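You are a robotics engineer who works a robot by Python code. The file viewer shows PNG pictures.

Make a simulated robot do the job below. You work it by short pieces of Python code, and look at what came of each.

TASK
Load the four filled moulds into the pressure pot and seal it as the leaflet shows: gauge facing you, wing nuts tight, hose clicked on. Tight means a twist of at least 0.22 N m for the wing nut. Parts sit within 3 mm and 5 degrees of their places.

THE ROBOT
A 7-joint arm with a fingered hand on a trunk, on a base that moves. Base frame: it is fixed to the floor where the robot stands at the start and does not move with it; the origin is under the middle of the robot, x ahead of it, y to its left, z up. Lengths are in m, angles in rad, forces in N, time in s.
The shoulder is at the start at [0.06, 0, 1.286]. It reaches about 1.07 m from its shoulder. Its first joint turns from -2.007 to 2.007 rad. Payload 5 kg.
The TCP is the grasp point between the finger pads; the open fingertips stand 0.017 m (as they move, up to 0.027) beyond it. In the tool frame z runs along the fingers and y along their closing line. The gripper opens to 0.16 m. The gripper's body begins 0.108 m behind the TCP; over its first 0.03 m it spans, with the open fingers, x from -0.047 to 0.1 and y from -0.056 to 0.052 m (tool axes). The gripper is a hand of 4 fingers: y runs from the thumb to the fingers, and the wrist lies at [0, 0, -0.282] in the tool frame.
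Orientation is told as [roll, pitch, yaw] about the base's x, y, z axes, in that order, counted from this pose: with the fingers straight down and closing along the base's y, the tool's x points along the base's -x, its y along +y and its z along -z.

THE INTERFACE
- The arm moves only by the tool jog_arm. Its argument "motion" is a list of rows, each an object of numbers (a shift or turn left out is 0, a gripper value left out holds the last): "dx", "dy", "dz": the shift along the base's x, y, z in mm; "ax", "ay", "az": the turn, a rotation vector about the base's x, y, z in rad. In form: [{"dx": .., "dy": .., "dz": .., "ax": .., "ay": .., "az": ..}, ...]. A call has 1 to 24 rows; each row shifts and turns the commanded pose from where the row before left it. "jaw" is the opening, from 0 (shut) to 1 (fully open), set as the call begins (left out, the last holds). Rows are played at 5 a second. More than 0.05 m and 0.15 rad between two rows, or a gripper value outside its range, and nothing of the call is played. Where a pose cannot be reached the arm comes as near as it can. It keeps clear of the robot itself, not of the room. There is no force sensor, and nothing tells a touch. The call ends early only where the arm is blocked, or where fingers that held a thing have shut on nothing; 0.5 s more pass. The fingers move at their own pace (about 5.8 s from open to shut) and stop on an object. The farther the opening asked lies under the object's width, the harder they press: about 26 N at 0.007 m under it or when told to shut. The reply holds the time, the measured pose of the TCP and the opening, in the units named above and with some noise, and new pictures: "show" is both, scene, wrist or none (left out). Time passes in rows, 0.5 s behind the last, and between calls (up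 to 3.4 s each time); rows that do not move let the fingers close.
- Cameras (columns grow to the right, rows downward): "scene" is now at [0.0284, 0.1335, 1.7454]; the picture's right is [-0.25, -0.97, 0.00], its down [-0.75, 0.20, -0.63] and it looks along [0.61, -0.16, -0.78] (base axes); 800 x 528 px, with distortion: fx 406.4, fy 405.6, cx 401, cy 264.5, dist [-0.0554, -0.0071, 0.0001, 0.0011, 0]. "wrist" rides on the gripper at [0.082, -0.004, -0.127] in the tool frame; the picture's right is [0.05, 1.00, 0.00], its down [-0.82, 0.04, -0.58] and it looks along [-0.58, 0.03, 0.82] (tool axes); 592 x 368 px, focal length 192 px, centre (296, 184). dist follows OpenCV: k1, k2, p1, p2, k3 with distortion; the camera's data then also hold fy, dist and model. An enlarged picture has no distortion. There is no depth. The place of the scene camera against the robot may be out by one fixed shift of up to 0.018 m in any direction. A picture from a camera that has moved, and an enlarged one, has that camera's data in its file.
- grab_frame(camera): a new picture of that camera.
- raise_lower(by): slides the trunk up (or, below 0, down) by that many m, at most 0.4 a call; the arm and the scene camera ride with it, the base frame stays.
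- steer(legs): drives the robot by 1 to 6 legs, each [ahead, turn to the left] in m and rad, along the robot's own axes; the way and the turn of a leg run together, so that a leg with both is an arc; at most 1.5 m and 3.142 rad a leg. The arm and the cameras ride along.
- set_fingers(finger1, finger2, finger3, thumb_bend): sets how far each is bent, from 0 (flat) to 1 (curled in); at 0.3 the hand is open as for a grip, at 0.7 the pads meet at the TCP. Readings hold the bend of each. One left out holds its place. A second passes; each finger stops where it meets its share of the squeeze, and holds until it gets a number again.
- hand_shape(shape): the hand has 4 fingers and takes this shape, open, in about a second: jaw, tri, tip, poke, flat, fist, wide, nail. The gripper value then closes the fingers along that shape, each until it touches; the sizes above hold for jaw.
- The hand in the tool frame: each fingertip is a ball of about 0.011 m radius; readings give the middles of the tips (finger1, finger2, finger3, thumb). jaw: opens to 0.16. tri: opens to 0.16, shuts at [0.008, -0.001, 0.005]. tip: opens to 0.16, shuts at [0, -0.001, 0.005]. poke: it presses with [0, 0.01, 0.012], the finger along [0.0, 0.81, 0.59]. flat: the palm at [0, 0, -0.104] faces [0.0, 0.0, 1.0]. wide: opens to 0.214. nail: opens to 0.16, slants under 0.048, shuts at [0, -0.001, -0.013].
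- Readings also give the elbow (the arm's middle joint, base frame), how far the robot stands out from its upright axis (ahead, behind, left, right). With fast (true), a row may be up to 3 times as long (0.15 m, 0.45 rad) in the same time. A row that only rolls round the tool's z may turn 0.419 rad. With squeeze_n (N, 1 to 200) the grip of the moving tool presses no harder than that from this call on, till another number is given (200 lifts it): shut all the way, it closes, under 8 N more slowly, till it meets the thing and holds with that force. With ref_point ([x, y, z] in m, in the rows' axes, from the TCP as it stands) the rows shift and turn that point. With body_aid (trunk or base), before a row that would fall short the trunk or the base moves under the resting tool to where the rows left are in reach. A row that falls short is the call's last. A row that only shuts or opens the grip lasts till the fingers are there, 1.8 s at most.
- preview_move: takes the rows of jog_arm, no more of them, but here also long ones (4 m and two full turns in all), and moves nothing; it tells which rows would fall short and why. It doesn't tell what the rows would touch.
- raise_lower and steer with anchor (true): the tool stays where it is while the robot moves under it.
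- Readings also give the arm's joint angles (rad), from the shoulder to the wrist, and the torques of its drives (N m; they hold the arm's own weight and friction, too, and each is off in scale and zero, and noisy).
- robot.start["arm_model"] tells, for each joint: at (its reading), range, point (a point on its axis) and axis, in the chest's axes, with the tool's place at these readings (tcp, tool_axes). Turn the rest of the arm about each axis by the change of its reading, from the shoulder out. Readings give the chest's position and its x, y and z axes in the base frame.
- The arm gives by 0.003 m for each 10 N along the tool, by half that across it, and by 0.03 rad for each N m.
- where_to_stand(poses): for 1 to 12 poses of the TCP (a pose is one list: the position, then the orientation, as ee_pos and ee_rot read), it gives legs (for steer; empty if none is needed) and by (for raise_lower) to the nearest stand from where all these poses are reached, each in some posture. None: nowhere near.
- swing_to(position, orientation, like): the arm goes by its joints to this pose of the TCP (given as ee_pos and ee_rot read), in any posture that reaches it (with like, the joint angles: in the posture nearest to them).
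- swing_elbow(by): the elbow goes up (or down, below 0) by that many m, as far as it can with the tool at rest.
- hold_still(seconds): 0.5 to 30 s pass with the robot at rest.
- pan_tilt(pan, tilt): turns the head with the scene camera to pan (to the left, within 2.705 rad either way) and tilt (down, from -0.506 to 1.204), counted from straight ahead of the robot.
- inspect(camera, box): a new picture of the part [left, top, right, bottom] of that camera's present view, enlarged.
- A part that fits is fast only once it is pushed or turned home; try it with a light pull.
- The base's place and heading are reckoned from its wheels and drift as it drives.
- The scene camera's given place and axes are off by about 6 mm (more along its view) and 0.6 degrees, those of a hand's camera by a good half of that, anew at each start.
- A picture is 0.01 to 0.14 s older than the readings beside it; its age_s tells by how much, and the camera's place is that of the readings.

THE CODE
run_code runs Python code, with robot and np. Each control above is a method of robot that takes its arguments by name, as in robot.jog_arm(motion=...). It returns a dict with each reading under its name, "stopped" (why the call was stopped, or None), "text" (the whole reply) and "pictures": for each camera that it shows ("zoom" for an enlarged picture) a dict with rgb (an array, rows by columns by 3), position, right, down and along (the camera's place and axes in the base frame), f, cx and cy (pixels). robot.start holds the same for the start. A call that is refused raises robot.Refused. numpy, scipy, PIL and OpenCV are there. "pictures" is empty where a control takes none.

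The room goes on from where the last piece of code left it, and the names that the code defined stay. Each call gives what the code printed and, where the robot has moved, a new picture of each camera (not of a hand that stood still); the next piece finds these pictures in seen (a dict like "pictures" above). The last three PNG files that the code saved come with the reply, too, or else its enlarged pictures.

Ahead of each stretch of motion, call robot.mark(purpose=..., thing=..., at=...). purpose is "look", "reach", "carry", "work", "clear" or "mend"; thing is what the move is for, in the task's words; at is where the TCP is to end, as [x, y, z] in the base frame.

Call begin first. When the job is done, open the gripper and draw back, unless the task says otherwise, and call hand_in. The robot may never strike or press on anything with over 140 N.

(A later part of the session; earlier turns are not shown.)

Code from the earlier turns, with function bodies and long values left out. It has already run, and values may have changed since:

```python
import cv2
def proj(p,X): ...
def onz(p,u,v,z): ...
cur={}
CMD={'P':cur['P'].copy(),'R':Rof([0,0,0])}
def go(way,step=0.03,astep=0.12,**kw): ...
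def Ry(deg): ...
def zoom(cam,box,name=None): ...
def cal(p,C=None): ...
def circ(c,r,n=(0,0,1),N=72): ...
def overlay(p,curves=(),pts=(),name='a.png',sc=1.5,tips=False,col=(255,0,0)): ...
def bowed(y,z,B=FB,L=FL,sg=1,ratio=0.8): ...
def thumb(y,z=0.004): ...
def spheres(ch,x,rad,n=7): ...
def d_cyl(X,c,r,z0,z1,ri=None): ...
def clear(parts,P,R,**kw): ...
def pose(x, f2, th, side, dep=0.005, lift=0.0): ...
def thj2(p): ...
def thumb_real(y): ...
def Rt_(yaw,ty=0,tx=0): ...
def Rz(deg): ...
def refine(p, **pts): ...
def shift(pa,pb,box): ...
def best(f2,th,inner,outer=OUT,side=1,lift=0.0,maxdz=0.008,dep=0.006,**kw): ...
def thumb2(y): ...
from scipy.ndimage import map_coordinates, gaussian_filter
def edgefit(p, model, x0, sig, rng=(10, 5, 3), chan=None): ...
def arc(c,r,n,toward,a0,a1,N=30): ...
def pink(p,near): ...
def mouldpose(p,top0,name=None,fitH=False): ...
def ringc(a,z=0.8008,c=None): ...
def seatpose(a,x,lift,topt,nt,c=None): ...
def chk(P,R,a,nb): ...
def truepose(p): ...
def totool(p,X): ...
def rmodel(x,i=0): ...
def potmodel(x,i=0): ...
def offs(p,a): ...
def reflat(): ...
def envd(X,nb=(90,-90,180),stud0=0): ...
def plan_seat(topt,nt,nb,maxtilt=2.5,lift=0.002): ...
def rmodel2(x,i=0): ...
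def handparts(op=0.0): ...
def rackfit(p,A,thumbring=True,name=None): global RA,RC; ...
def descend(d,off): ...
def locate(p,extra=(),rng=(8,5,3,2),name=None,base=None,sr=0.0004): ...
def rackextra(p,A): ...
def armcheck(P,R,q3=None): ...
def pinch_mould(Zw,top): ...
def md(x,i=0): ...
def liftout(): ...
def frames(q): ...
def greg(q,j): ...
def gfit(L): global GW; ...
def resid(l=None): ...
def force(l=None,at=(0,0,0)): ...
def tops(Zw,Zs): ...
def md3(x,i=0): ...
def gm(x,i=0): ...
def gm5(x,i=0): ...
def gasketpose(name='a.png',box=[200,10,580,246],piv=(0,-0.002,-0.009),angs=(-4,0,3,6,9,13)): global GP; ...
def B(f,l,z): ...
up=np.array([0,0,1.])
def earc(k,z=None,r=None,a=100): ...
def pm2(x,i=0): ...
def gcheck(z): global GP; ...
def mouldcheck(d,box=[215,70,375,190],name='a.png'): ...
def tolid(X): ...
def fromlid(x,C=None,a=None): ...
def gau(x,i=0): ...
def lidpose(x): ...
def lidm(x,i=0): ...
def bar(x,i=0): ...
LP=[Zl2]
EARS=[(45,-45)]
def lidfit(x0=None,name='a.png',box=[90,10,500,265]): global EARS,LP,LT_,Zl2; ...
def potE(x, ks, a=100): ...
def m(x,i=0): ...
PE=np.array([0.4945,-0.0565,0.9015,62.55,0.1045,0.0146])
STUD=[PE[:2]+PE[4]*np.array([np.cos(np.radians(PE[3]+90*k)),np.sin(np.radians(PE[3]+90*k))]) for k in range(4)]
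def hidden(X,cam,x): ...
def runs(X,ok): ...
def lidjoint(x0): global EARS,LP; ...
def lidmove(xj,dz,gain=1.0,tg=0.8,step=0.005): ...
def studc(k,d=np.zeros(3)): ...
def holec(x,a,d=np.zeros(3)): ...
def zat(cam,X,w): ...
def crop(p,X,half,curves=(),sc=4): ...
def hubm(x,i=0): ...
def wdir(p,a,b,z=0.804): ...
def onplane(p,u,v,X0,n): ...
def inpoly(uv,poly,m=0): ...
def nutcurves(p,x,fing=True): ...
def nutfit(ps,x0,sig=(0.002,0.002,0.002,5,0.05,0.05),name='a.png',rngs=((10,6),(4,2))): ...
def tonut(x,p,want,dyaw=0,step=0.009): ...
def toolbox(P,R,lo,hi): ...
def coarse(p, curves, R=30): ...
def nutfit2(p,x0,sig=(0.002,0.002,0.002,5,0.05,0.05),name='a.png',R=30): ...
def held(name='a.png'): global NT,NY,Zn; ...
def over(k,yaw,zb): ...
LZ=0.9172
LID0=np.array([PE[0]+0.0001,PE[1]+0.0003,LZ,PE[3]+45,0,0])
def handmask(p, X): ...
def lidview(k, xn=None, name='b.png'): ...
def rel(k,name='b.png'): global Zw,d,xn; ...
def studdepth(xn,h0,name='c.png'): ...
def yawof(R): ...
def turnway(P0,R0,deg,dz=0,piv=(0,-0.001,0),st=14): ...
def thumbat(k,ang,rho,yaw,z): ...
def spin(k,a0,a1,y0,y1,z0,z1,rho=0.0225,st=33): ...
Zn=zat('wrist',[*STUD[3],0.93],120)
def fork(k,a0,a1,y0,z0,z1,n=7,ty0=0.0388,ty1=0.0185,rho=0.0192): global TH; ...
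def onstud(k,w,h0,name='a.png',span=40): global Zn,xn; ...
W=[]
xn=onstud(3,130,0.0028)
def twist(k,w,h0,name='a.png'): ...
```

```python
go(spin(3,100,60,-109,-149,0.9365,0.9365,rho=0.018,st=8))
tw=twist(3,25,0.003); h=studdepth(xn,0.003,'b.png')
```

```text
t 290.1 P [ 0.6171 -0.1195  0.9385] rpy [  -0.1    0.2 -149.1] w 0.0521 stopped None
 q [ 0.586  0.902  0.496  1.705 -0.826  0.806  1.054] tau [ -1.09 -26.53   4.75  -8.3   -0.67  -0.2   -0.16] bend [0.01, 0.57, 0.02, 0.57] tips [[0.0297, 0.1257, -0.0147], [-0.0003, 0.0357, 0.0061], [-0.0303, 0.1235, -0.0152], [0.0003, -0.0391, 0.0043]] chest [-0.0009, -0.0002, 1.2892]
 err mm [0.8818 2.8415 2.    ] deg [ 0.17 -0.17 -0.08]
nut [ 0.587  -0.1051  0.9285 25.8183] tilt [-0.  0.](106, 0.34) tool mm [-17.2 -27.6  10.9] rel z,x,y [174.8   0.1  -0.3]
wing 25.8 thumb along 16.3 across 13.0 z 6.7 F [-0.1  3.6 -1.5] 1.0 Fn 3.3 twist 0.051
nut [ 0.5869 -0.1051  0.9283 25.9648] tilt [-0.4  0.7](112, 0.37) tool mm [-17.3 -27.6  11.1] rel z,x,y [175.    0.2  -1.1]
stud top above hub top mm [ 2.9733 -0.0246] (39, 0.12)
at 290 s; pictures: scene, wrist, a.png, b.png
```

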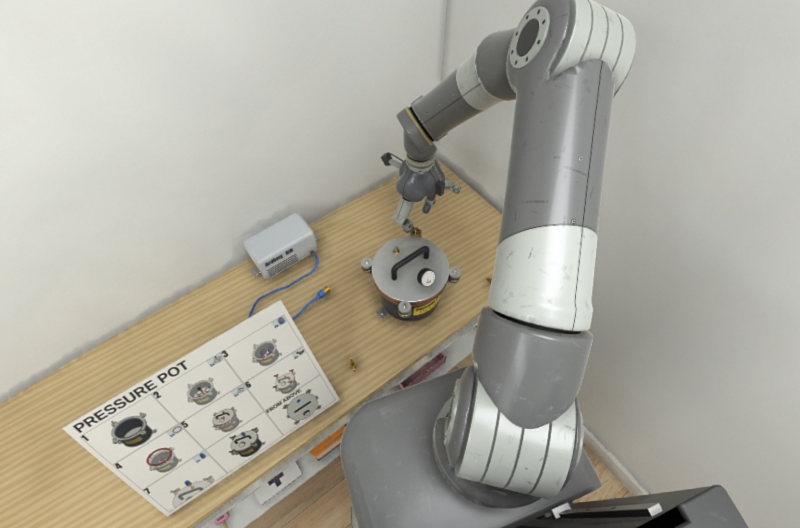

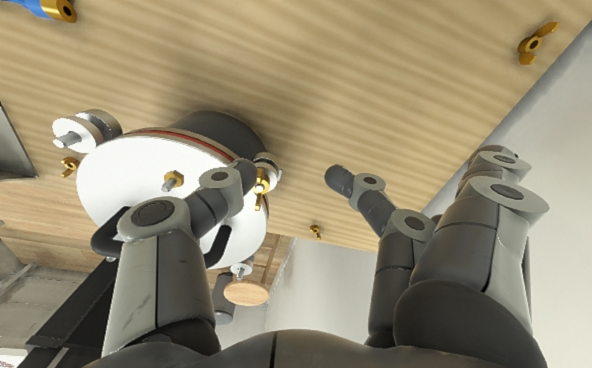

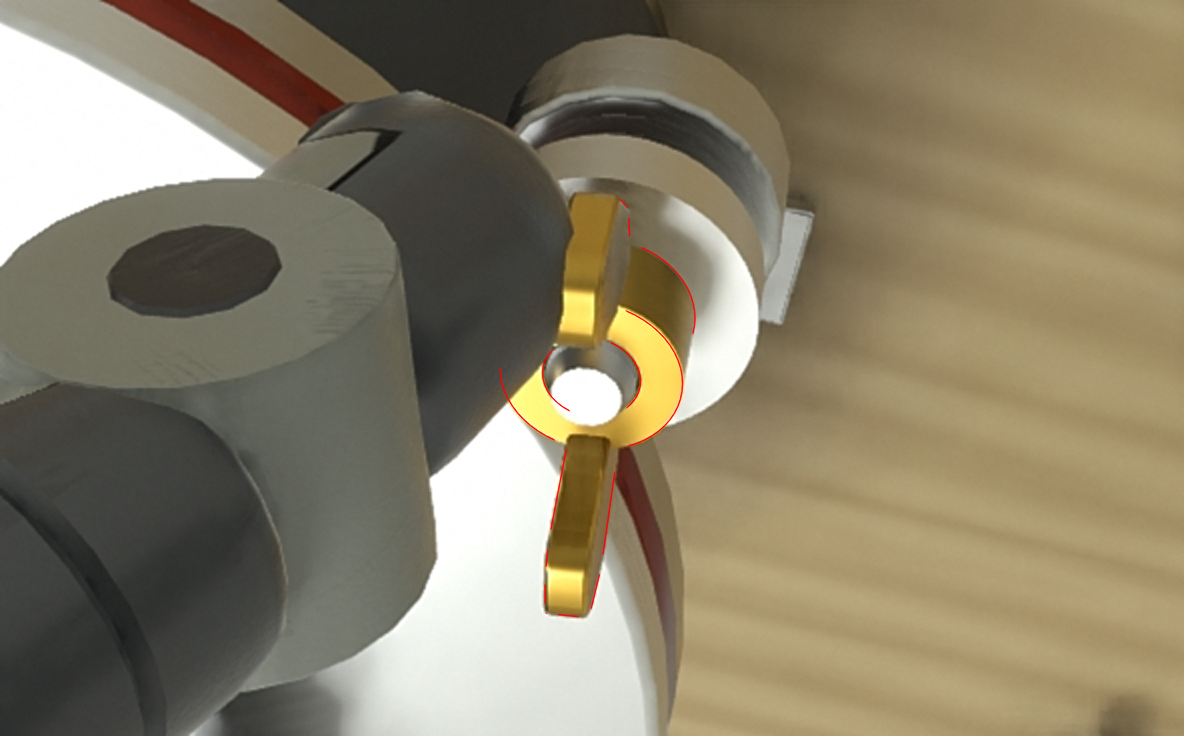

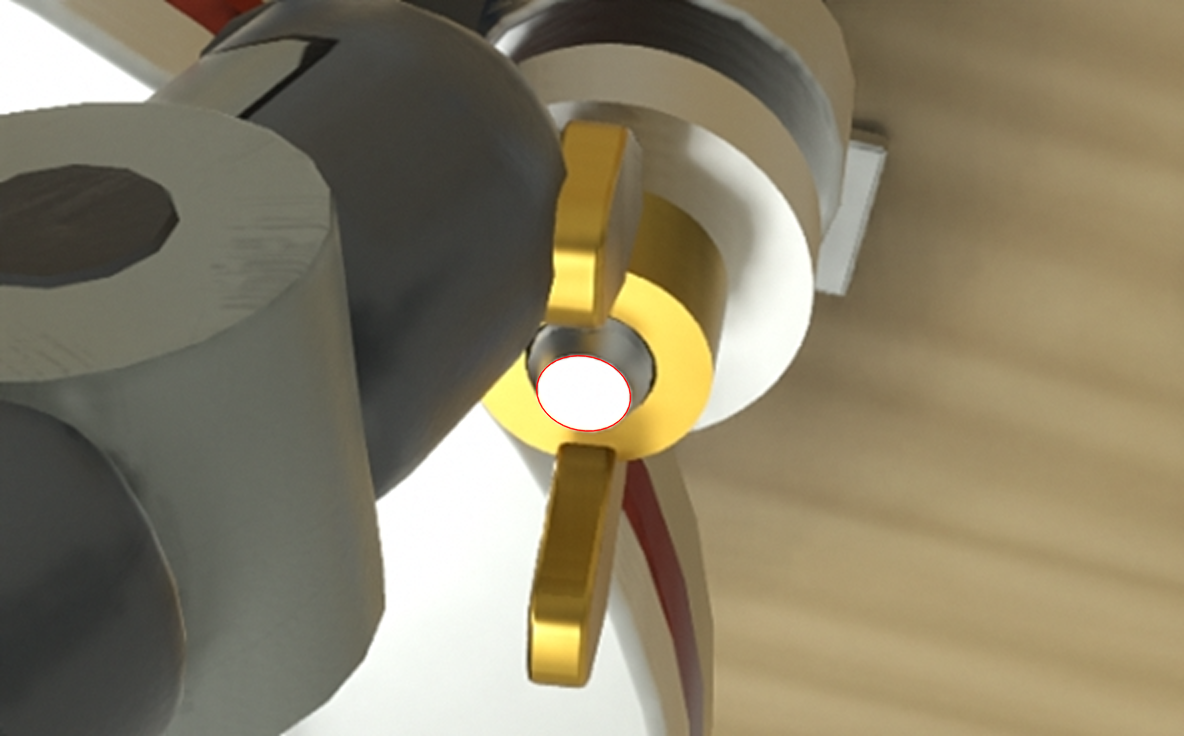

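```python
go(spin(3,60,20,-149,-189,0.9365,0.9365,rho=0.0175,st=8))
tw=twist(3,-5,0.003); h=studdepth(xn,0.003,'b.png')
```

```text
t 291.5 P [ 0.5997 -0.1339  0.9386] rpy [ -0.3   0.4 170.7] w 0.052 stopped None
 q [ 0.532  0.843  0.368  1.759 -0.654  0.719  1.653] tau [  0.75 -25.66   1.47  -7.38  -1.12   0.3   -0.19] bend [0.01, 0.57, 0.02, 0.57] tips [[0.0297, 0.1257, -0.0147], [-0.0003, 0.0357, 0.0061], [-0.0303, 0.1235, -0.0152], [0.0003, -0.0391, 0.0043]] chest [-0.0006, 0.0001, 1.2887]
 err mm [2.0903 3.1088 2.1   ] deg [ 0.22 -0.44 -0.26]
nut [ 0.5863 -0.1054  0.9276 -9.6338] tilt [0.  0.1](116, 0.32) tool mm [-16.2 -26.8  10.8] rel z,x,y [179.6   0.4  -0.5]
wing -9.6 thumb along 16.4 across 12.4 z 6.7 F [ 2.5  6.2 -1.2] 1.1 Fn 6.5 twist 0.104
nut [ 0.5861 -0.1053  0.9273 -9.5564] tilt [0.1 0.7](117, 0.45) tool mm [-16.5 -26.9  11.2] rel z,x,y [179.6   0.5  -1.1]
stud top above hub top mm [3.1126 0.0005] (40, 0.02)
at 291 s; pictures: scene, wrist, a.png, b.png
```

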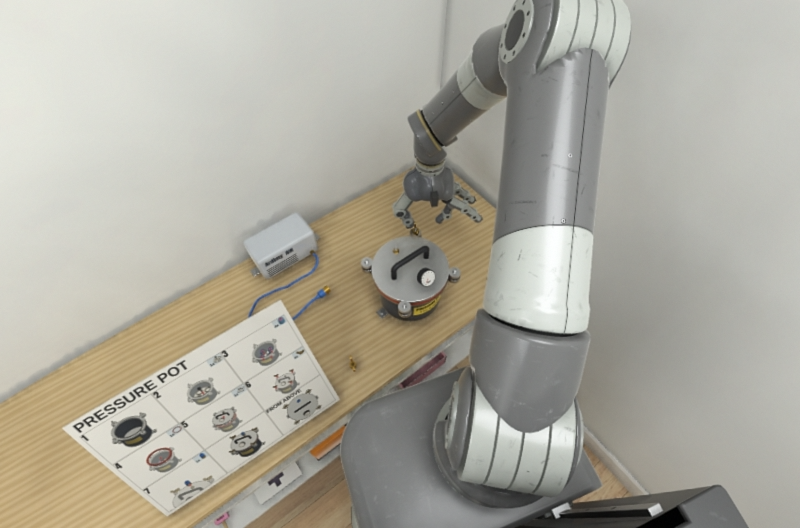

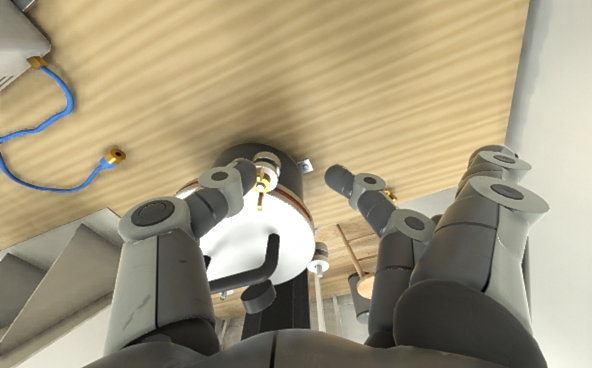

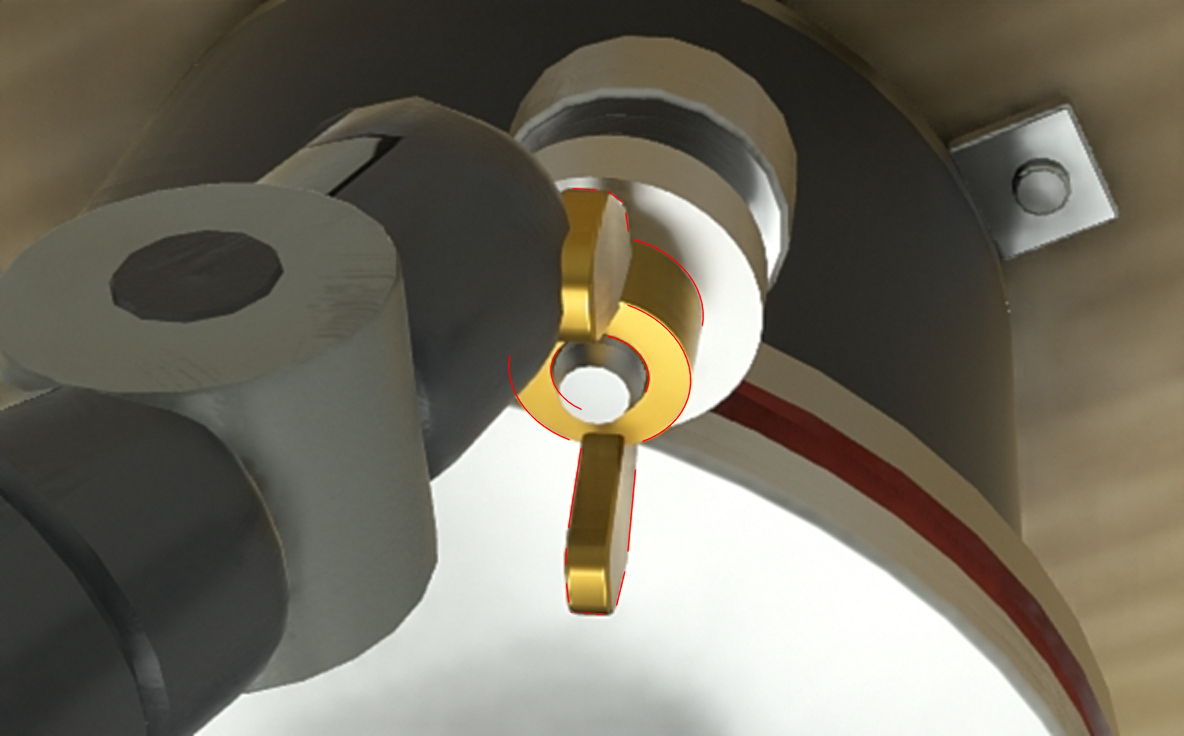

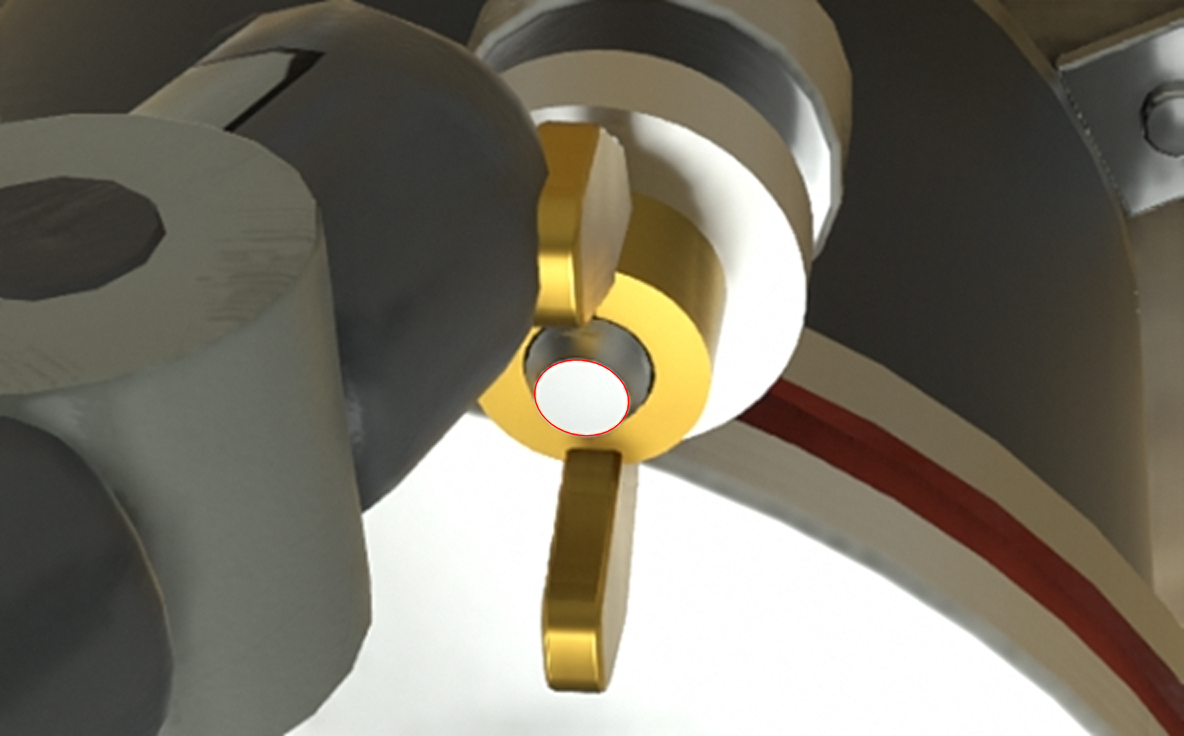

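```python
def pushto(k,w,along,across,yaw,z=0.9365,n=3):
    ang=w+np.degrees(np.arctan2(across,along)); P,R,_,_=thumbat(k,ang,np.hypot(along,across),yaw,z); go([(P,R,np.linalg.norm(P-CMD['P'])/n+1e-5,0.14)])
pushto(3,-30,0.015,0.0055,-205)
tw=twist(3,-25,0.003); h=studdepth(xn,0.003,'b.png')
```

```text
t 292.6 P [ 0.5911 -0.138   0.9385] rpy [ -0.4   0.1 155. ] w 0.052 stopped None
 q [ 0.497  0.819  0.304  1.785 -0.565  0.691  1.871] tau [  1.66 -24.12  -1.22  -5.47  -1.21   1.34  -0.27] bend [0.01, 0.57, 0.02, 0.57] tips [[0.0297, 0.1257, -0.0147], [-0.0003, 0.0357, 0.0061], [-0.0303, 0.1235, -0.0152], [0.0003, -0.0391, 0.0043]] chest [0.0003, 0.0012, 1.2872]
 err mm [4.5225 4.5734 2.    ] deg [ 0.34 -0.22  0.04]
nut [  0.5876  -0.105    0.9281 -29.3234] tilt [0. 0.](105, 0.43) tool mm [-15.6 -28.5  10.5] rel z,x,y [175.8   0.4  -0.1]
wing -29.3 thumb along 15.1 across 11.7 z 6.3 F [ 7.2  7.2 -1.8] 2.3 Fn 9.8 twist 0.142
nut [  0.5871  -0.1046   0.9272 -29.0199] tilt [0.5 1.5](104, 0.45) tool mm [-16.2 -28.7  11.4] rel z,x,y [176.1   0.6  -1.7]
stud top above hub top mm [3.2881 0.0168] (40, 0.13)
at 293 s; pictures: scene, wrist, a.png, b.png
```

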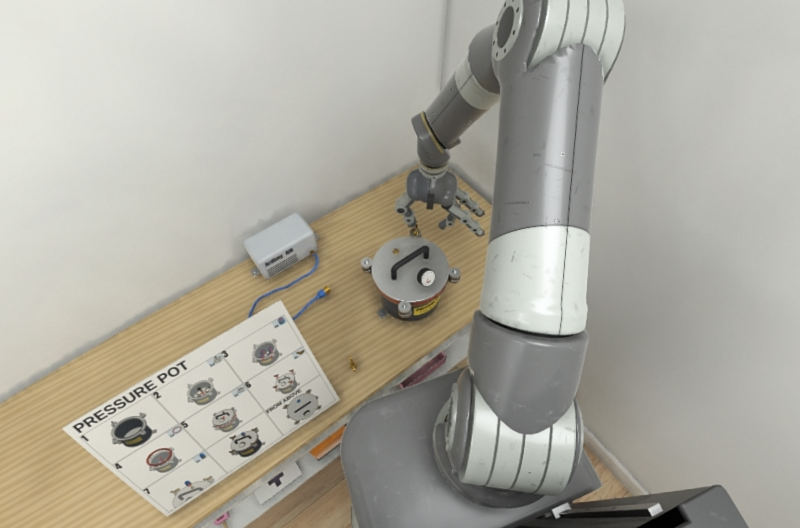

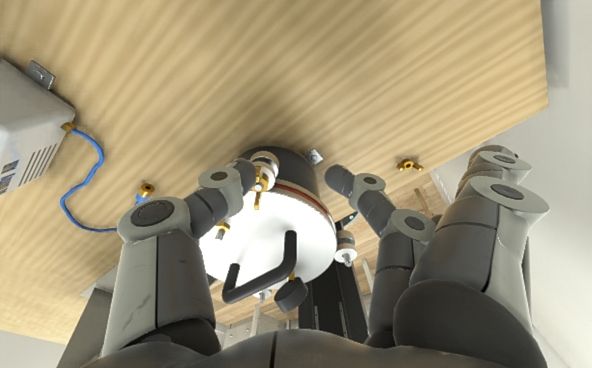

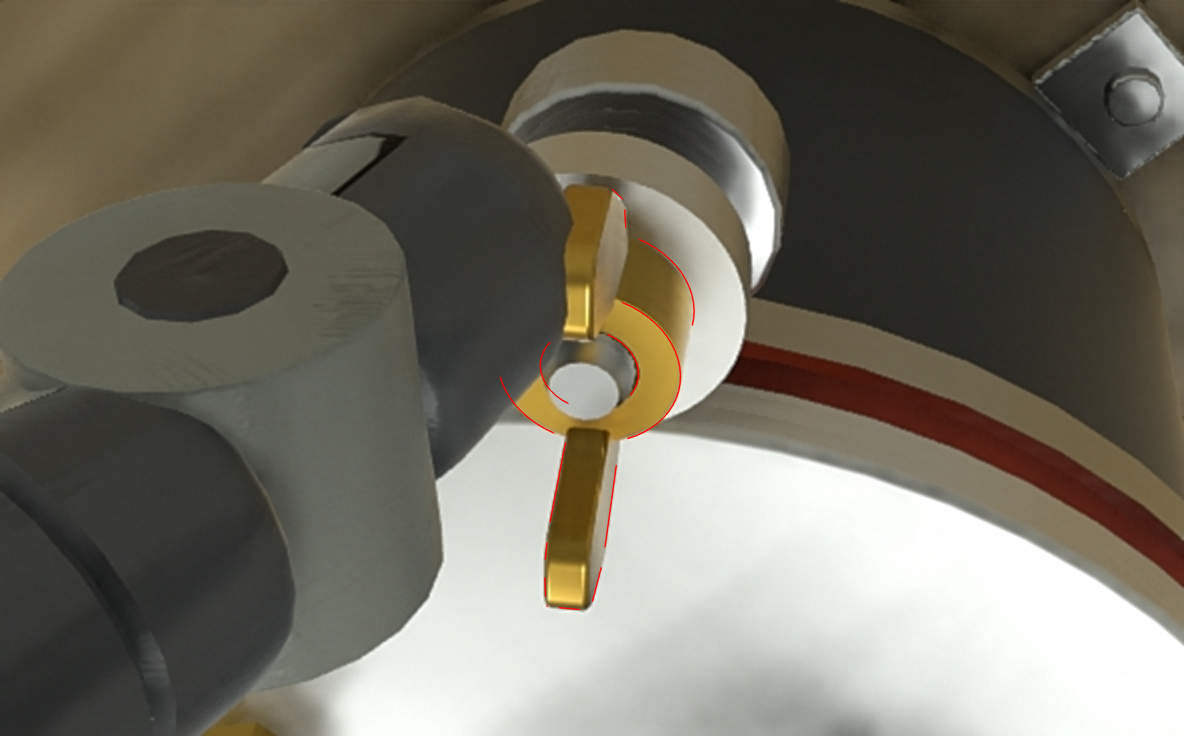

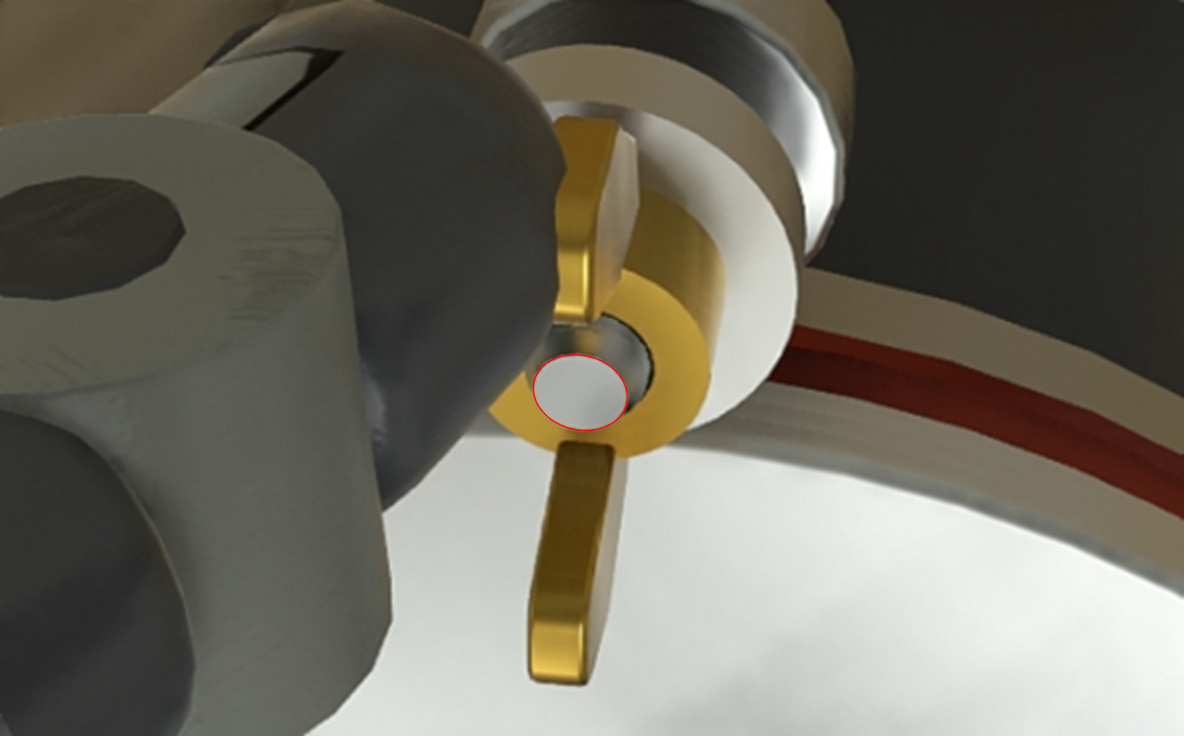

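```python
def pushway(k,w0,w1,ac0,ac1,y0,y1,along=0.015,z=0.9365,n=None):
    n=n or int(max(np.ceil(abs(w1-w0)/12),np.ceil(abs(y1-y0)/8.3))); W=[]
    for i in range(1,n+1):
        s=i/n; ac=ac0+(ac1-ac0)*s; W.append(thumbat(k,w0+(w1-w0)*s+np.degrees(np.arctan2(ac,along)),np.hypot(along,ac),y0+(y1-y0)*s,z))
    return W
go(pushway(3,-30,-75,0.0055,0.0025,-205,-233))
tw=twist(3,-70,0.0033); h=studdepth(xn,0.0034,None); Zs=zoom('scene',[345,190,505,296],'b.png')
```

```text
t 293.9 P [ 0.5706 -0.1379  0.9385] rpy [ -0.5   0.2 126.6] w 0.0529 stopped None
 q [ 0.431  0.768  0.204  1.861 -0.435  0.614  2.3  ] tau [  2.56 -20.44  -4.04   0.45  -1.41   3.29  -0.29] bend [0.01, 0.57, 0.02, 0.56] tips [[0.0297, 0.1257, -0.0147], [-0.0003, 0.0357, 0.0061], [-0.0303, 0.1235, -0.0152], [0.0003, -0.0403, 0.0042]] chest [0.0011, 0.0008, 1.2868]
 err mm [8.0553 3.9641 2.    ] deg [ 0.14 -0.47 -0.38]
nut [  0.5866  -0.1048   0.9272 -67.275 ] tilt [ 1.6 -0. ](102, 0.53) tool mm [-15.7 -32.9  11. ] rel z,x,y [166.1  -0.6  -1.7]
wing -67.3 thumb along 13.7 across 11.0 z 7.0 F [15.9  7.2 -1.4] 2.0 Fn 17.4 twist 0.24
nut [  0.5864  -0.1045   0.9269 -68.0519] tilt [2.  0.1](85, 0.26) tool mm [-16.  -32.9  11.4] rel z,x,y [165.3  -0.7  -2.1]
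stud top above hub top mm [ 3.4608 -0.0001] (36, 0.27)
at 294 s; pictures: scene, wrist, a.png, b.png
```

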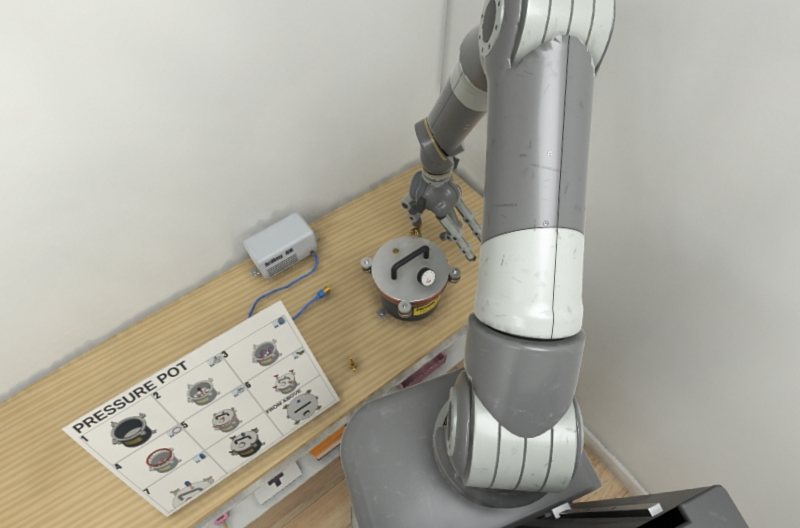

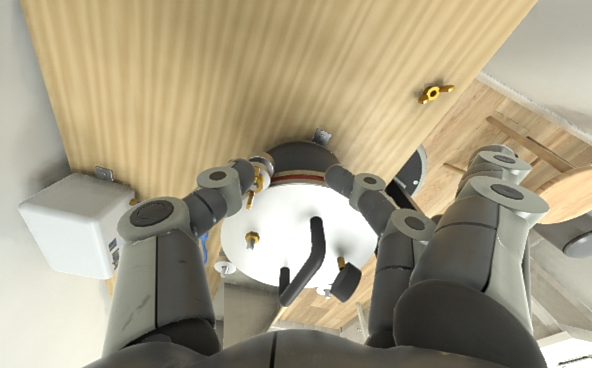

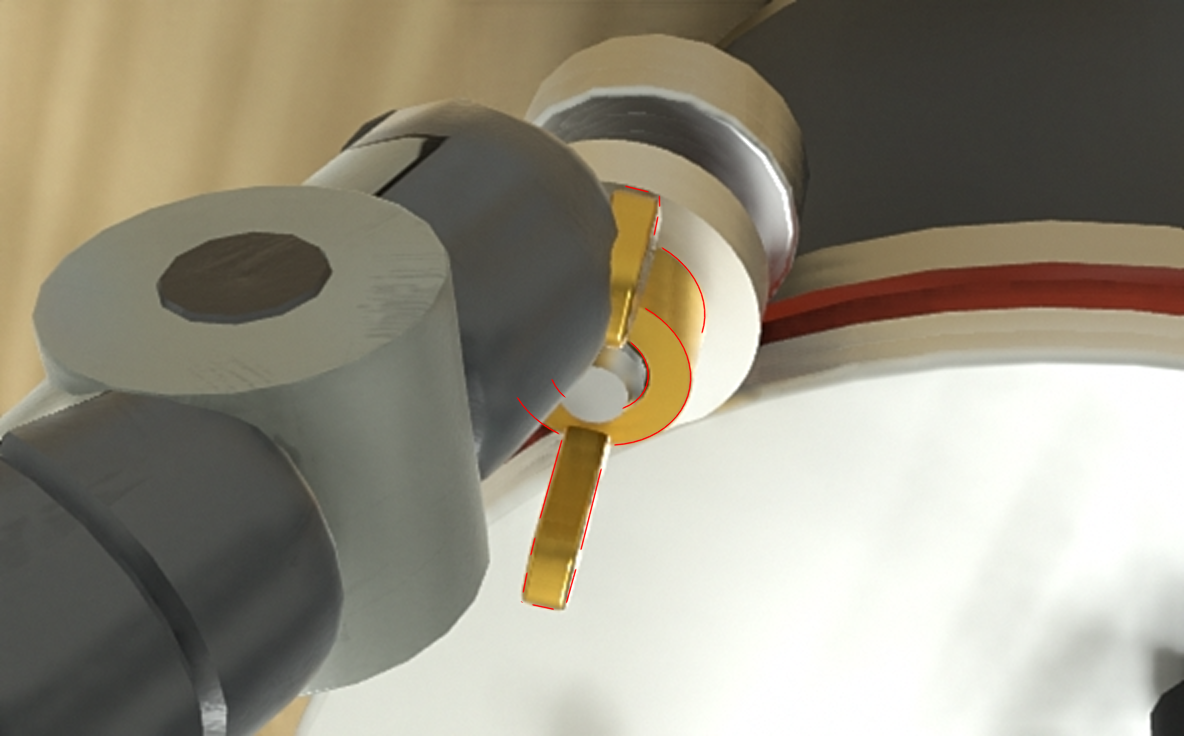

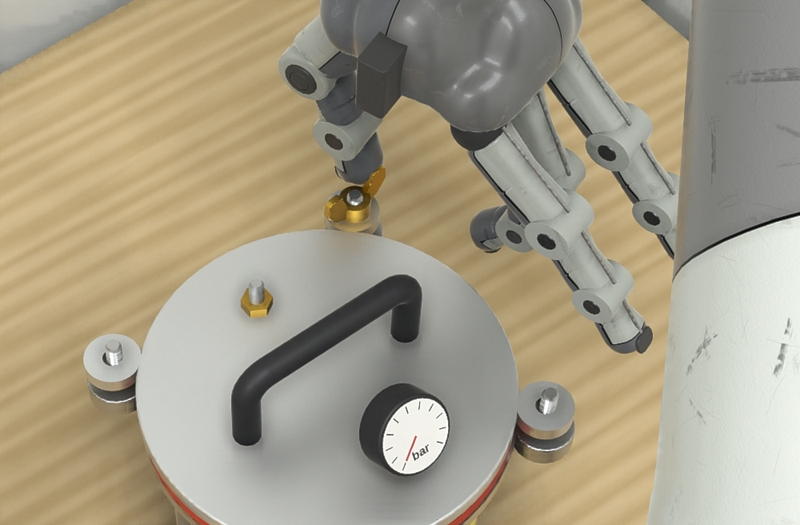

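```python
go(pushway(3,-75,-98,0.0025,-0.001,-233,-245,along=0.0162,n=3))
tw=twist(3,-92,0.0035); Zs=zoom('scene',[340,228,482,322],'b.png')
```

```text
t 295.1 P [ 0.5616 -0.1348  0.9398] rpy [ -0.9   0.5 114.3] w 0.054 stopped None
 q [ 0.391  0.742  0.152  1.908 -0.351  0.569  2.471] tau [  1.84 -17.    -3.72   5.58  -1.03   5.67  -0.53] bend [0.01, 0.57, 0.02, 0.56] tips [[0.0297, 0.1257, -0.0147], [-0.0003, 0.0357, 0.0061], [-0.0303, 0.1235, -0.0152], [0.0001, -0.0414, 0.0052]] chest [0.0026, -0.0009, 1.2865]
 err mm [12.7749  2.1726  3.3   ] deg [-0.06 -0.97 -0.69]
nut [  0.5883  -0.1038   0.9264 -92.2719] tilt [ 0. -0.](71, 0.41) tool mm [-16.5 -36.9  12.5] rel z,x,y [153.3   0.8  -0.4]
wing -92.3 thumb along 12.8 across 11.3 z 7.4 F [25.6  2.9 -4.4] 5.5 Fn 25.5 twist 0.334
at 295 s; pictures: scene, wrist, a.png, b.png
```

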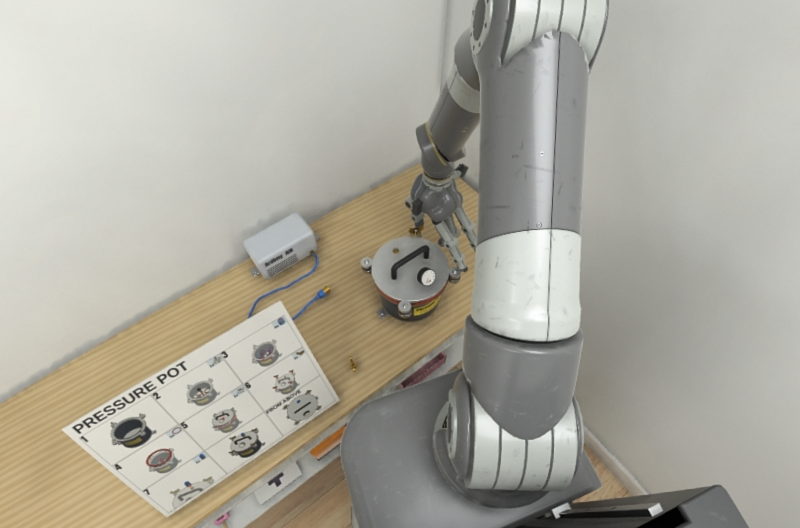

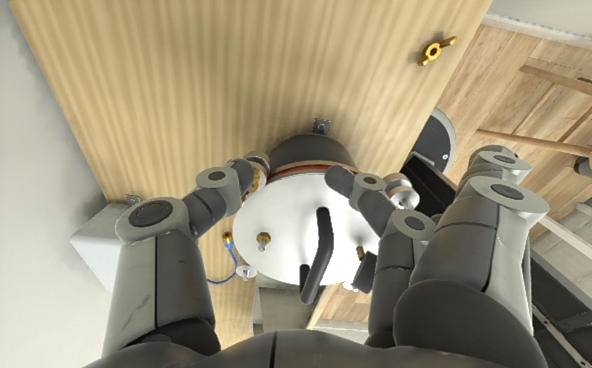

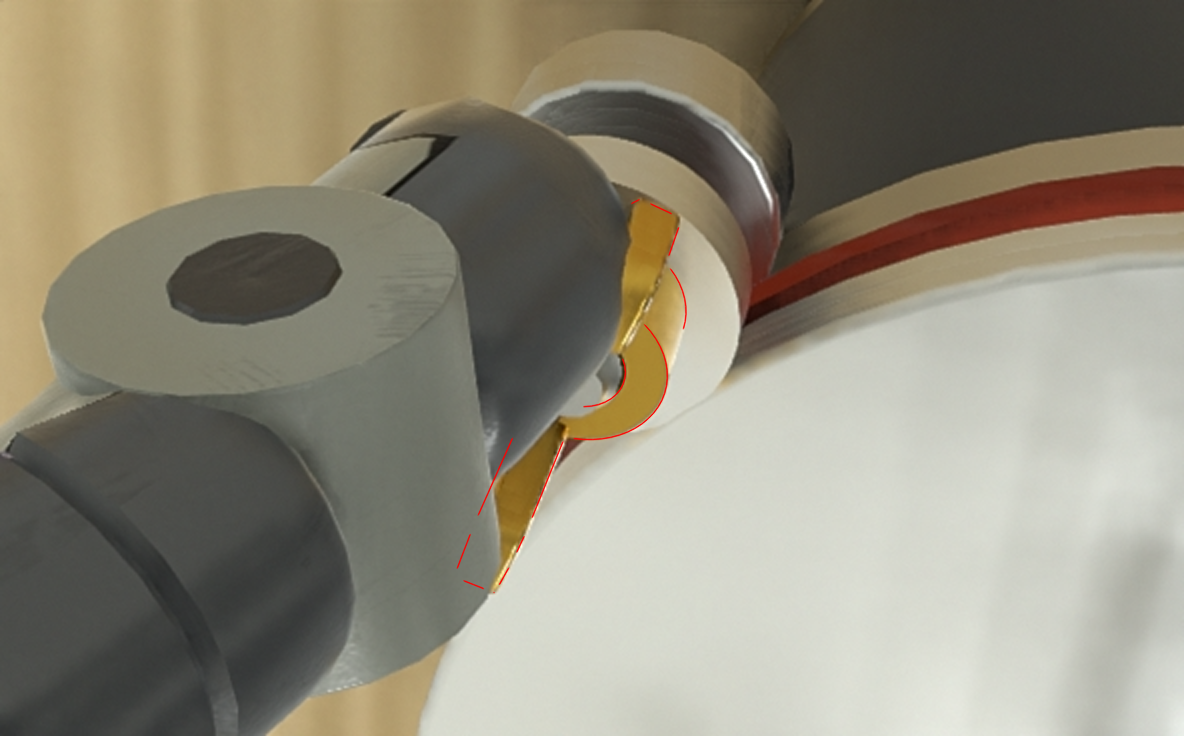

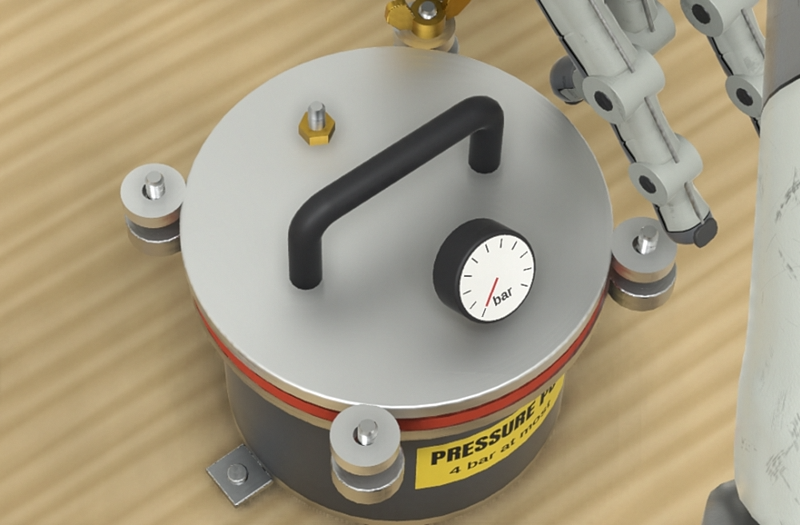

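```python
robot.mark(purpose='clear',thing='wing nut',at=[0.575,-0.135,1.0])
W=pushway(3,-92,-92,0,0.016,-245,-245,along=0.0145,n=2)
P,R=W[-1][:2]
go(W+[(P+[0.002,0,0.025],R,0.013),(P+[0.002,0.005,0.065],Ry(-229),0.025,0.15)])
Zs=zoom('scene',[340,222,482,316],'b.png')
def lidtilt(name='a.png'):
    global LP,EARS
    p=zoom('scene',[340,228,482,322]); LP=[p]; EARS=[(-45,45,135)]; L=[]
    for k in (0,1,2):
        o=cal(p)['position']-np.array([*STUD[k],0]); L+=[arc(np.array([*STUD[k],PE[2]]),PE[5],up,o,-55,55),arc(np.array([*STUD[k],PE[2]-0.01]),PE[5],up,o,-55,55)]
    def m(x,i=0):
        q=lidm([LID0[0]+x[0],LID0[1]+x[1],LZ+x[2],LID0[3]+x[3],x[4],x[5]]); return [c+[x[6],x[7],0] for c in [q[0],q[2],q[4],q[6]]+L]
    x,e=edgefit(p,m,np.zeros(8),[0.0003,0.0003,0.003,0.3,0.03,0.03,0.002,0.002],rng=(6,4,2)); print(x[:3]*1000,x[3],np.degrees(x[4:6]),x[6:]*1000,e)
    print('ear lifts mm',[round((x[2]+x[4]*(s[1]-PE[1])-x[5]*(s[0]-PE[0]))*1000,1) for s in STUD]); overlay(p,m(x),name=name)
lidtilt()
```

```text
t 297.0 P [ 0.5699 -0.1288  1.0023] rpy [ -0.1   0.  131.2] w 0.0504 stopped None
 q [ 0.454  0.641  0.251  1.876 -0.442  0.759  2.169] tau [ -2.79 -22.63   3.08  -7.96  -0.06  -0.03  -0.14] bend [0.01, 0.57, 0.02, 0.58] tips [[0.0297, 0.1257, -0.0147], [-0.0003, 0.0357, 0.0061], [-0.0303, 0.1235, -0.0152], [0.0001, -0.0366, 0.0046]] chest [0.0011, -0.0003, 1.2858]
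 err mm [0.3458 2.319  0.8   ] deg [ 0.08 -0.09  0.21]
[-0.0136  0.2439  3.6271] -0.2471091276431058 [2.2099 0.2757] [-1.1842  0.1835] (296, 0.69)
ear lifts mm [np.float64(7.0), np.float64(5.9), np.float64(0.3), np.float64(1.3)]
at 297 s; pictures: scene, wrist, b.png, a.png
```

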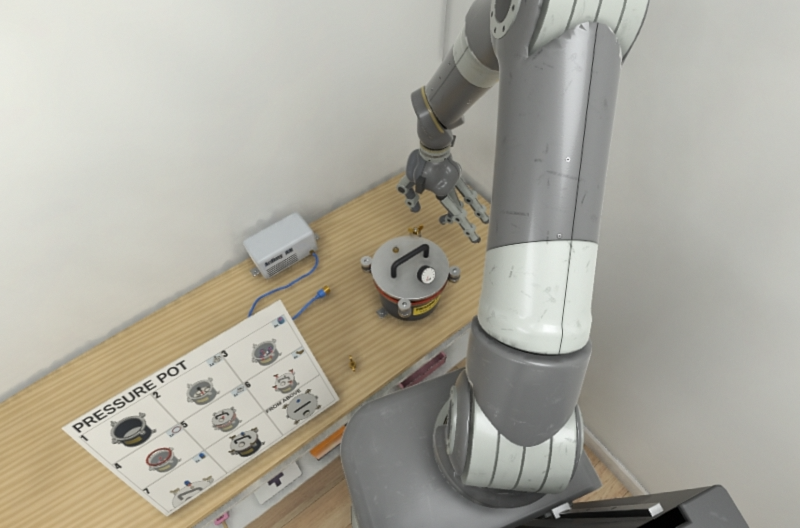

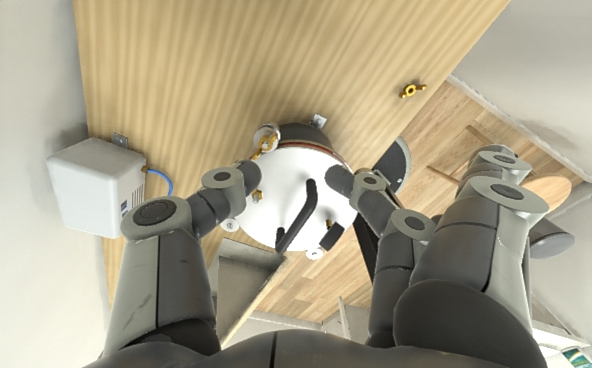

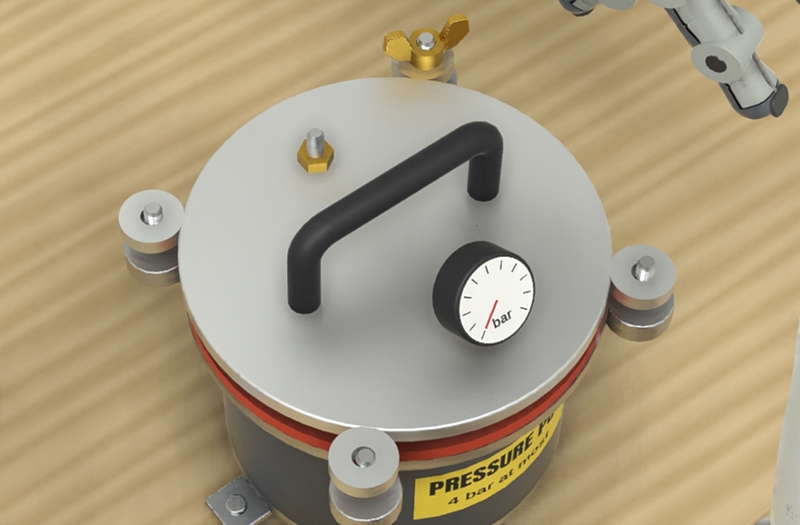

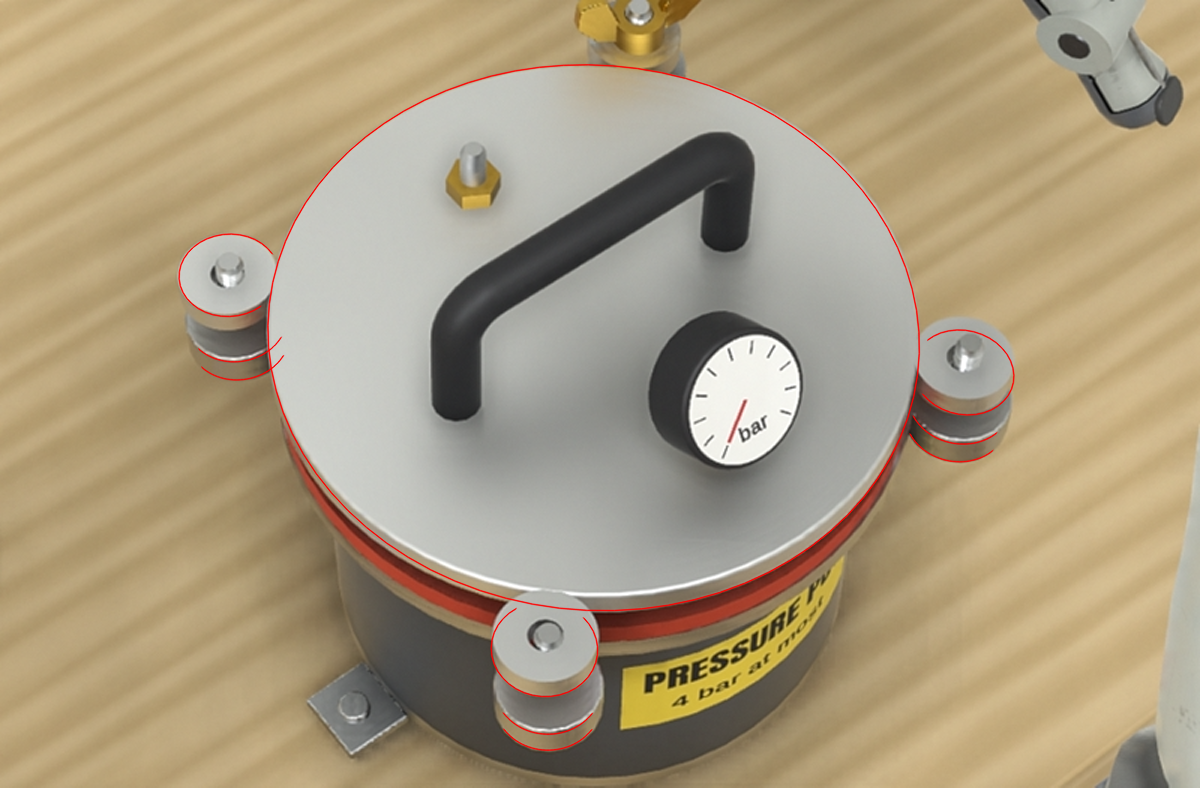

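```python
robot.mark(purpose='mend',thing='wing nut',at=[0.577,-0.12,0.9365])
a=thumbat(3,28,0.022,-229,0.965); b=thumbat(3,28,0.022,-229,0.9365)
go([(a[0],a[1],0.02),(b[0],b[1],0.012)]); print(force())
xn=onstud(3,88,0.0035)
```

```text
t 298.5 P [ 0.5774 -0.1184  0.9374] rpy [ -0.2  -0.2 130.9] w 0.0503 stopped None
 q [ 0.401  0.782  0.216  1.841 -0.45   0.639  2.26 ] tau [ -3.42 -24.33   2.87  -6.68   0.05  -0.15  -0.15] bend [0.01, 0.57, 0.02, 0.58] tips [[0.0297, 0.1257, -0.0147], [-0.0003, 0.0357, 0.0061], [-0.0303, 0.1235, -0.0152], [0.0001, -0.0366, 0.0046]] chest [-0.0009, -0.0011, 1.2878]
 err mm [0.0232 1.3985 0.9   ] deg [ 0.29  0.02 -0.08]
(array([-0.2, -0.3, -0.3]), 2.0)
nut [ 0.5859 -0.1053  0.9259 88.48  ] tilt [0.  0.3](134, 0.29) tool mm [ -3.5 -17.2  11. ] rel z,x,y [-42.6   0.4  -0.1]
at 298 s; pictures: scene, wrist, a.png
```

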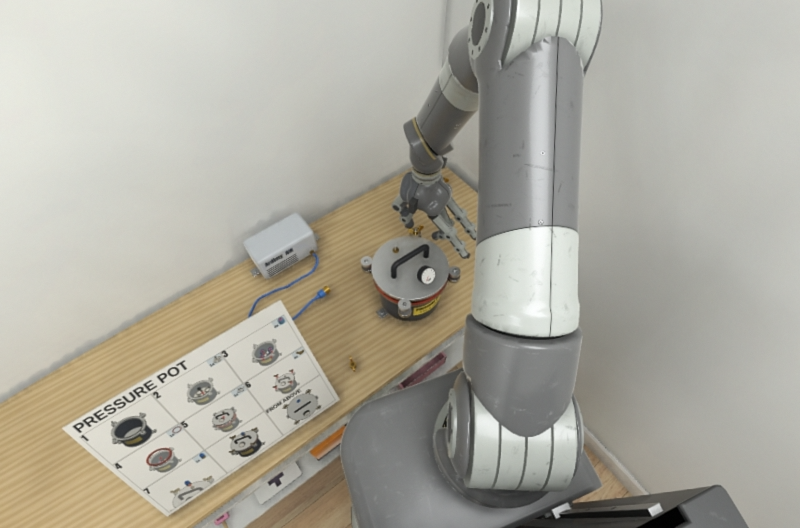

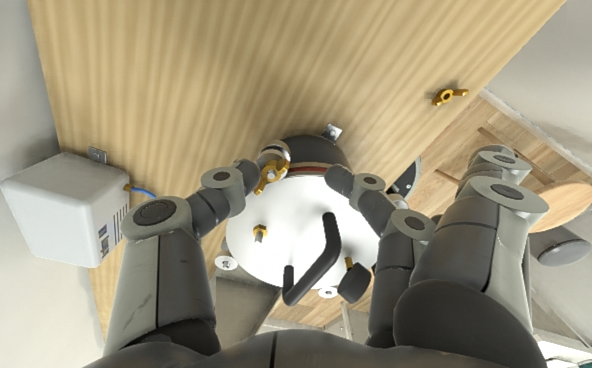

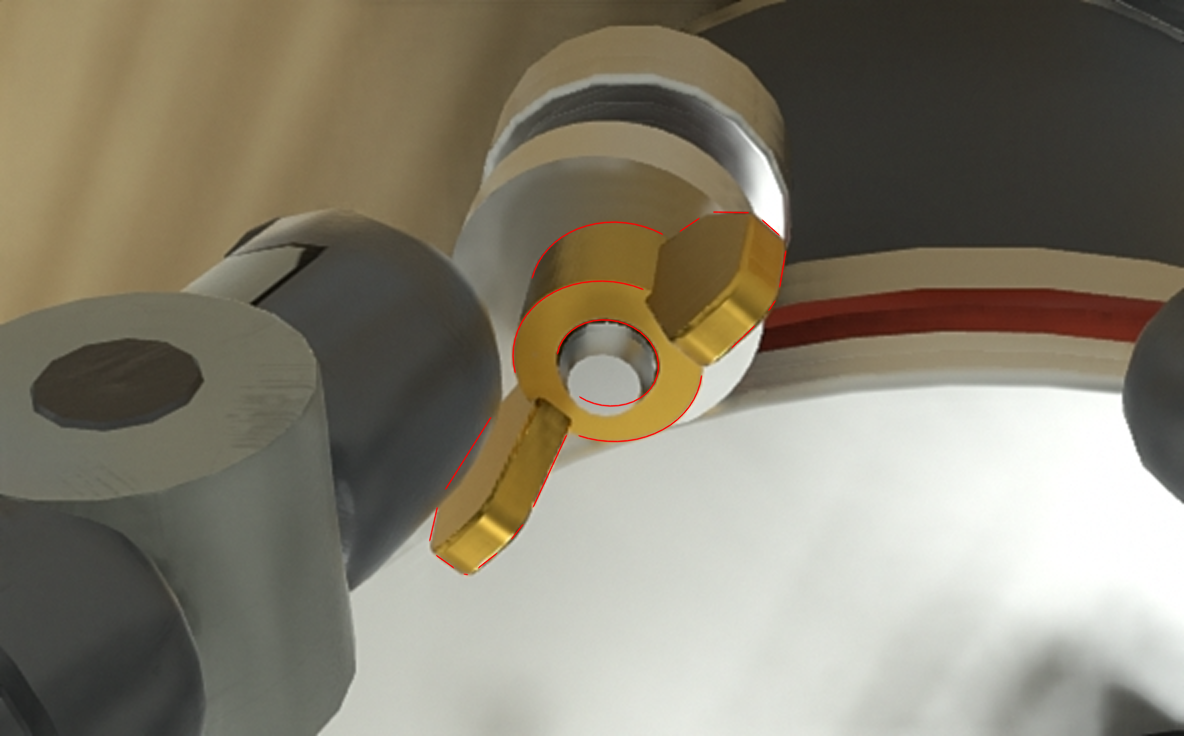

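```python
W=pushway(3,88,88,-0.016,-0.0125,-229,-229,n=1)+pushway(3,88,100,-0.0125,-0.003,-229,-229,n=3)+pushway(3,100,236,-0.003,-0.0105,-229,-150,n=10)
go(W); print(force(at=(0,-0.039,0.004)))
xn=onstud(3,58,0.003); h=studdepth(xn,0.003,None); Zs=zoom('scene',[340,228,482,322],'b.png')
```

```text
t 301.7 P [ 0.5882 -0.143   0.9396] rpy [  -0.1    0.  -150.2] w 0.0476 stopped None
 q [ 0.654  0.871  0.503  1.777 -0.836  0.773  1.063] tau [ -2.54 -24.33   6.52  -8.05  -0.2   -0.45  -0.02] bend [0.01, 0.57, 0.02, 0.59] tips [[0.0297, 0.1257, -0.0147], [-0.0003, 0.0357, 0.0061], [-0.0303, 0.1235, -0.0152], [-0.0002, -0.0347, 0.0046]] chest [-0.0012, -0.0012, 1.2874]
 err mm [-1.3419  1.8376  3.1   ] deg [ 0.1   0.06 -0.17]
(array([-1.4,  0.8,  0.1]), 1.6)
nut [ 0.587  -0.1047  0.9271 72.4575] tilt [-0.1  0. ](161, 0.49) tool mm [ 18.4 -34.3  11.5] rel z,x,y [-137.4    0.2    0.1]
nut [ 0.587  -0.1047  0.9272 72.6065] tilt [-0.5  0.1](148, 0.49) tool mm [ 18.4 -34.3  11.4] rel z,x,y [-137.2    0.5   -0.2]
stud top above hub top mm [2.963  0.0894] (39, 0.24)
at 302 s; pictures: scene, wrist, a.png, b.png
```

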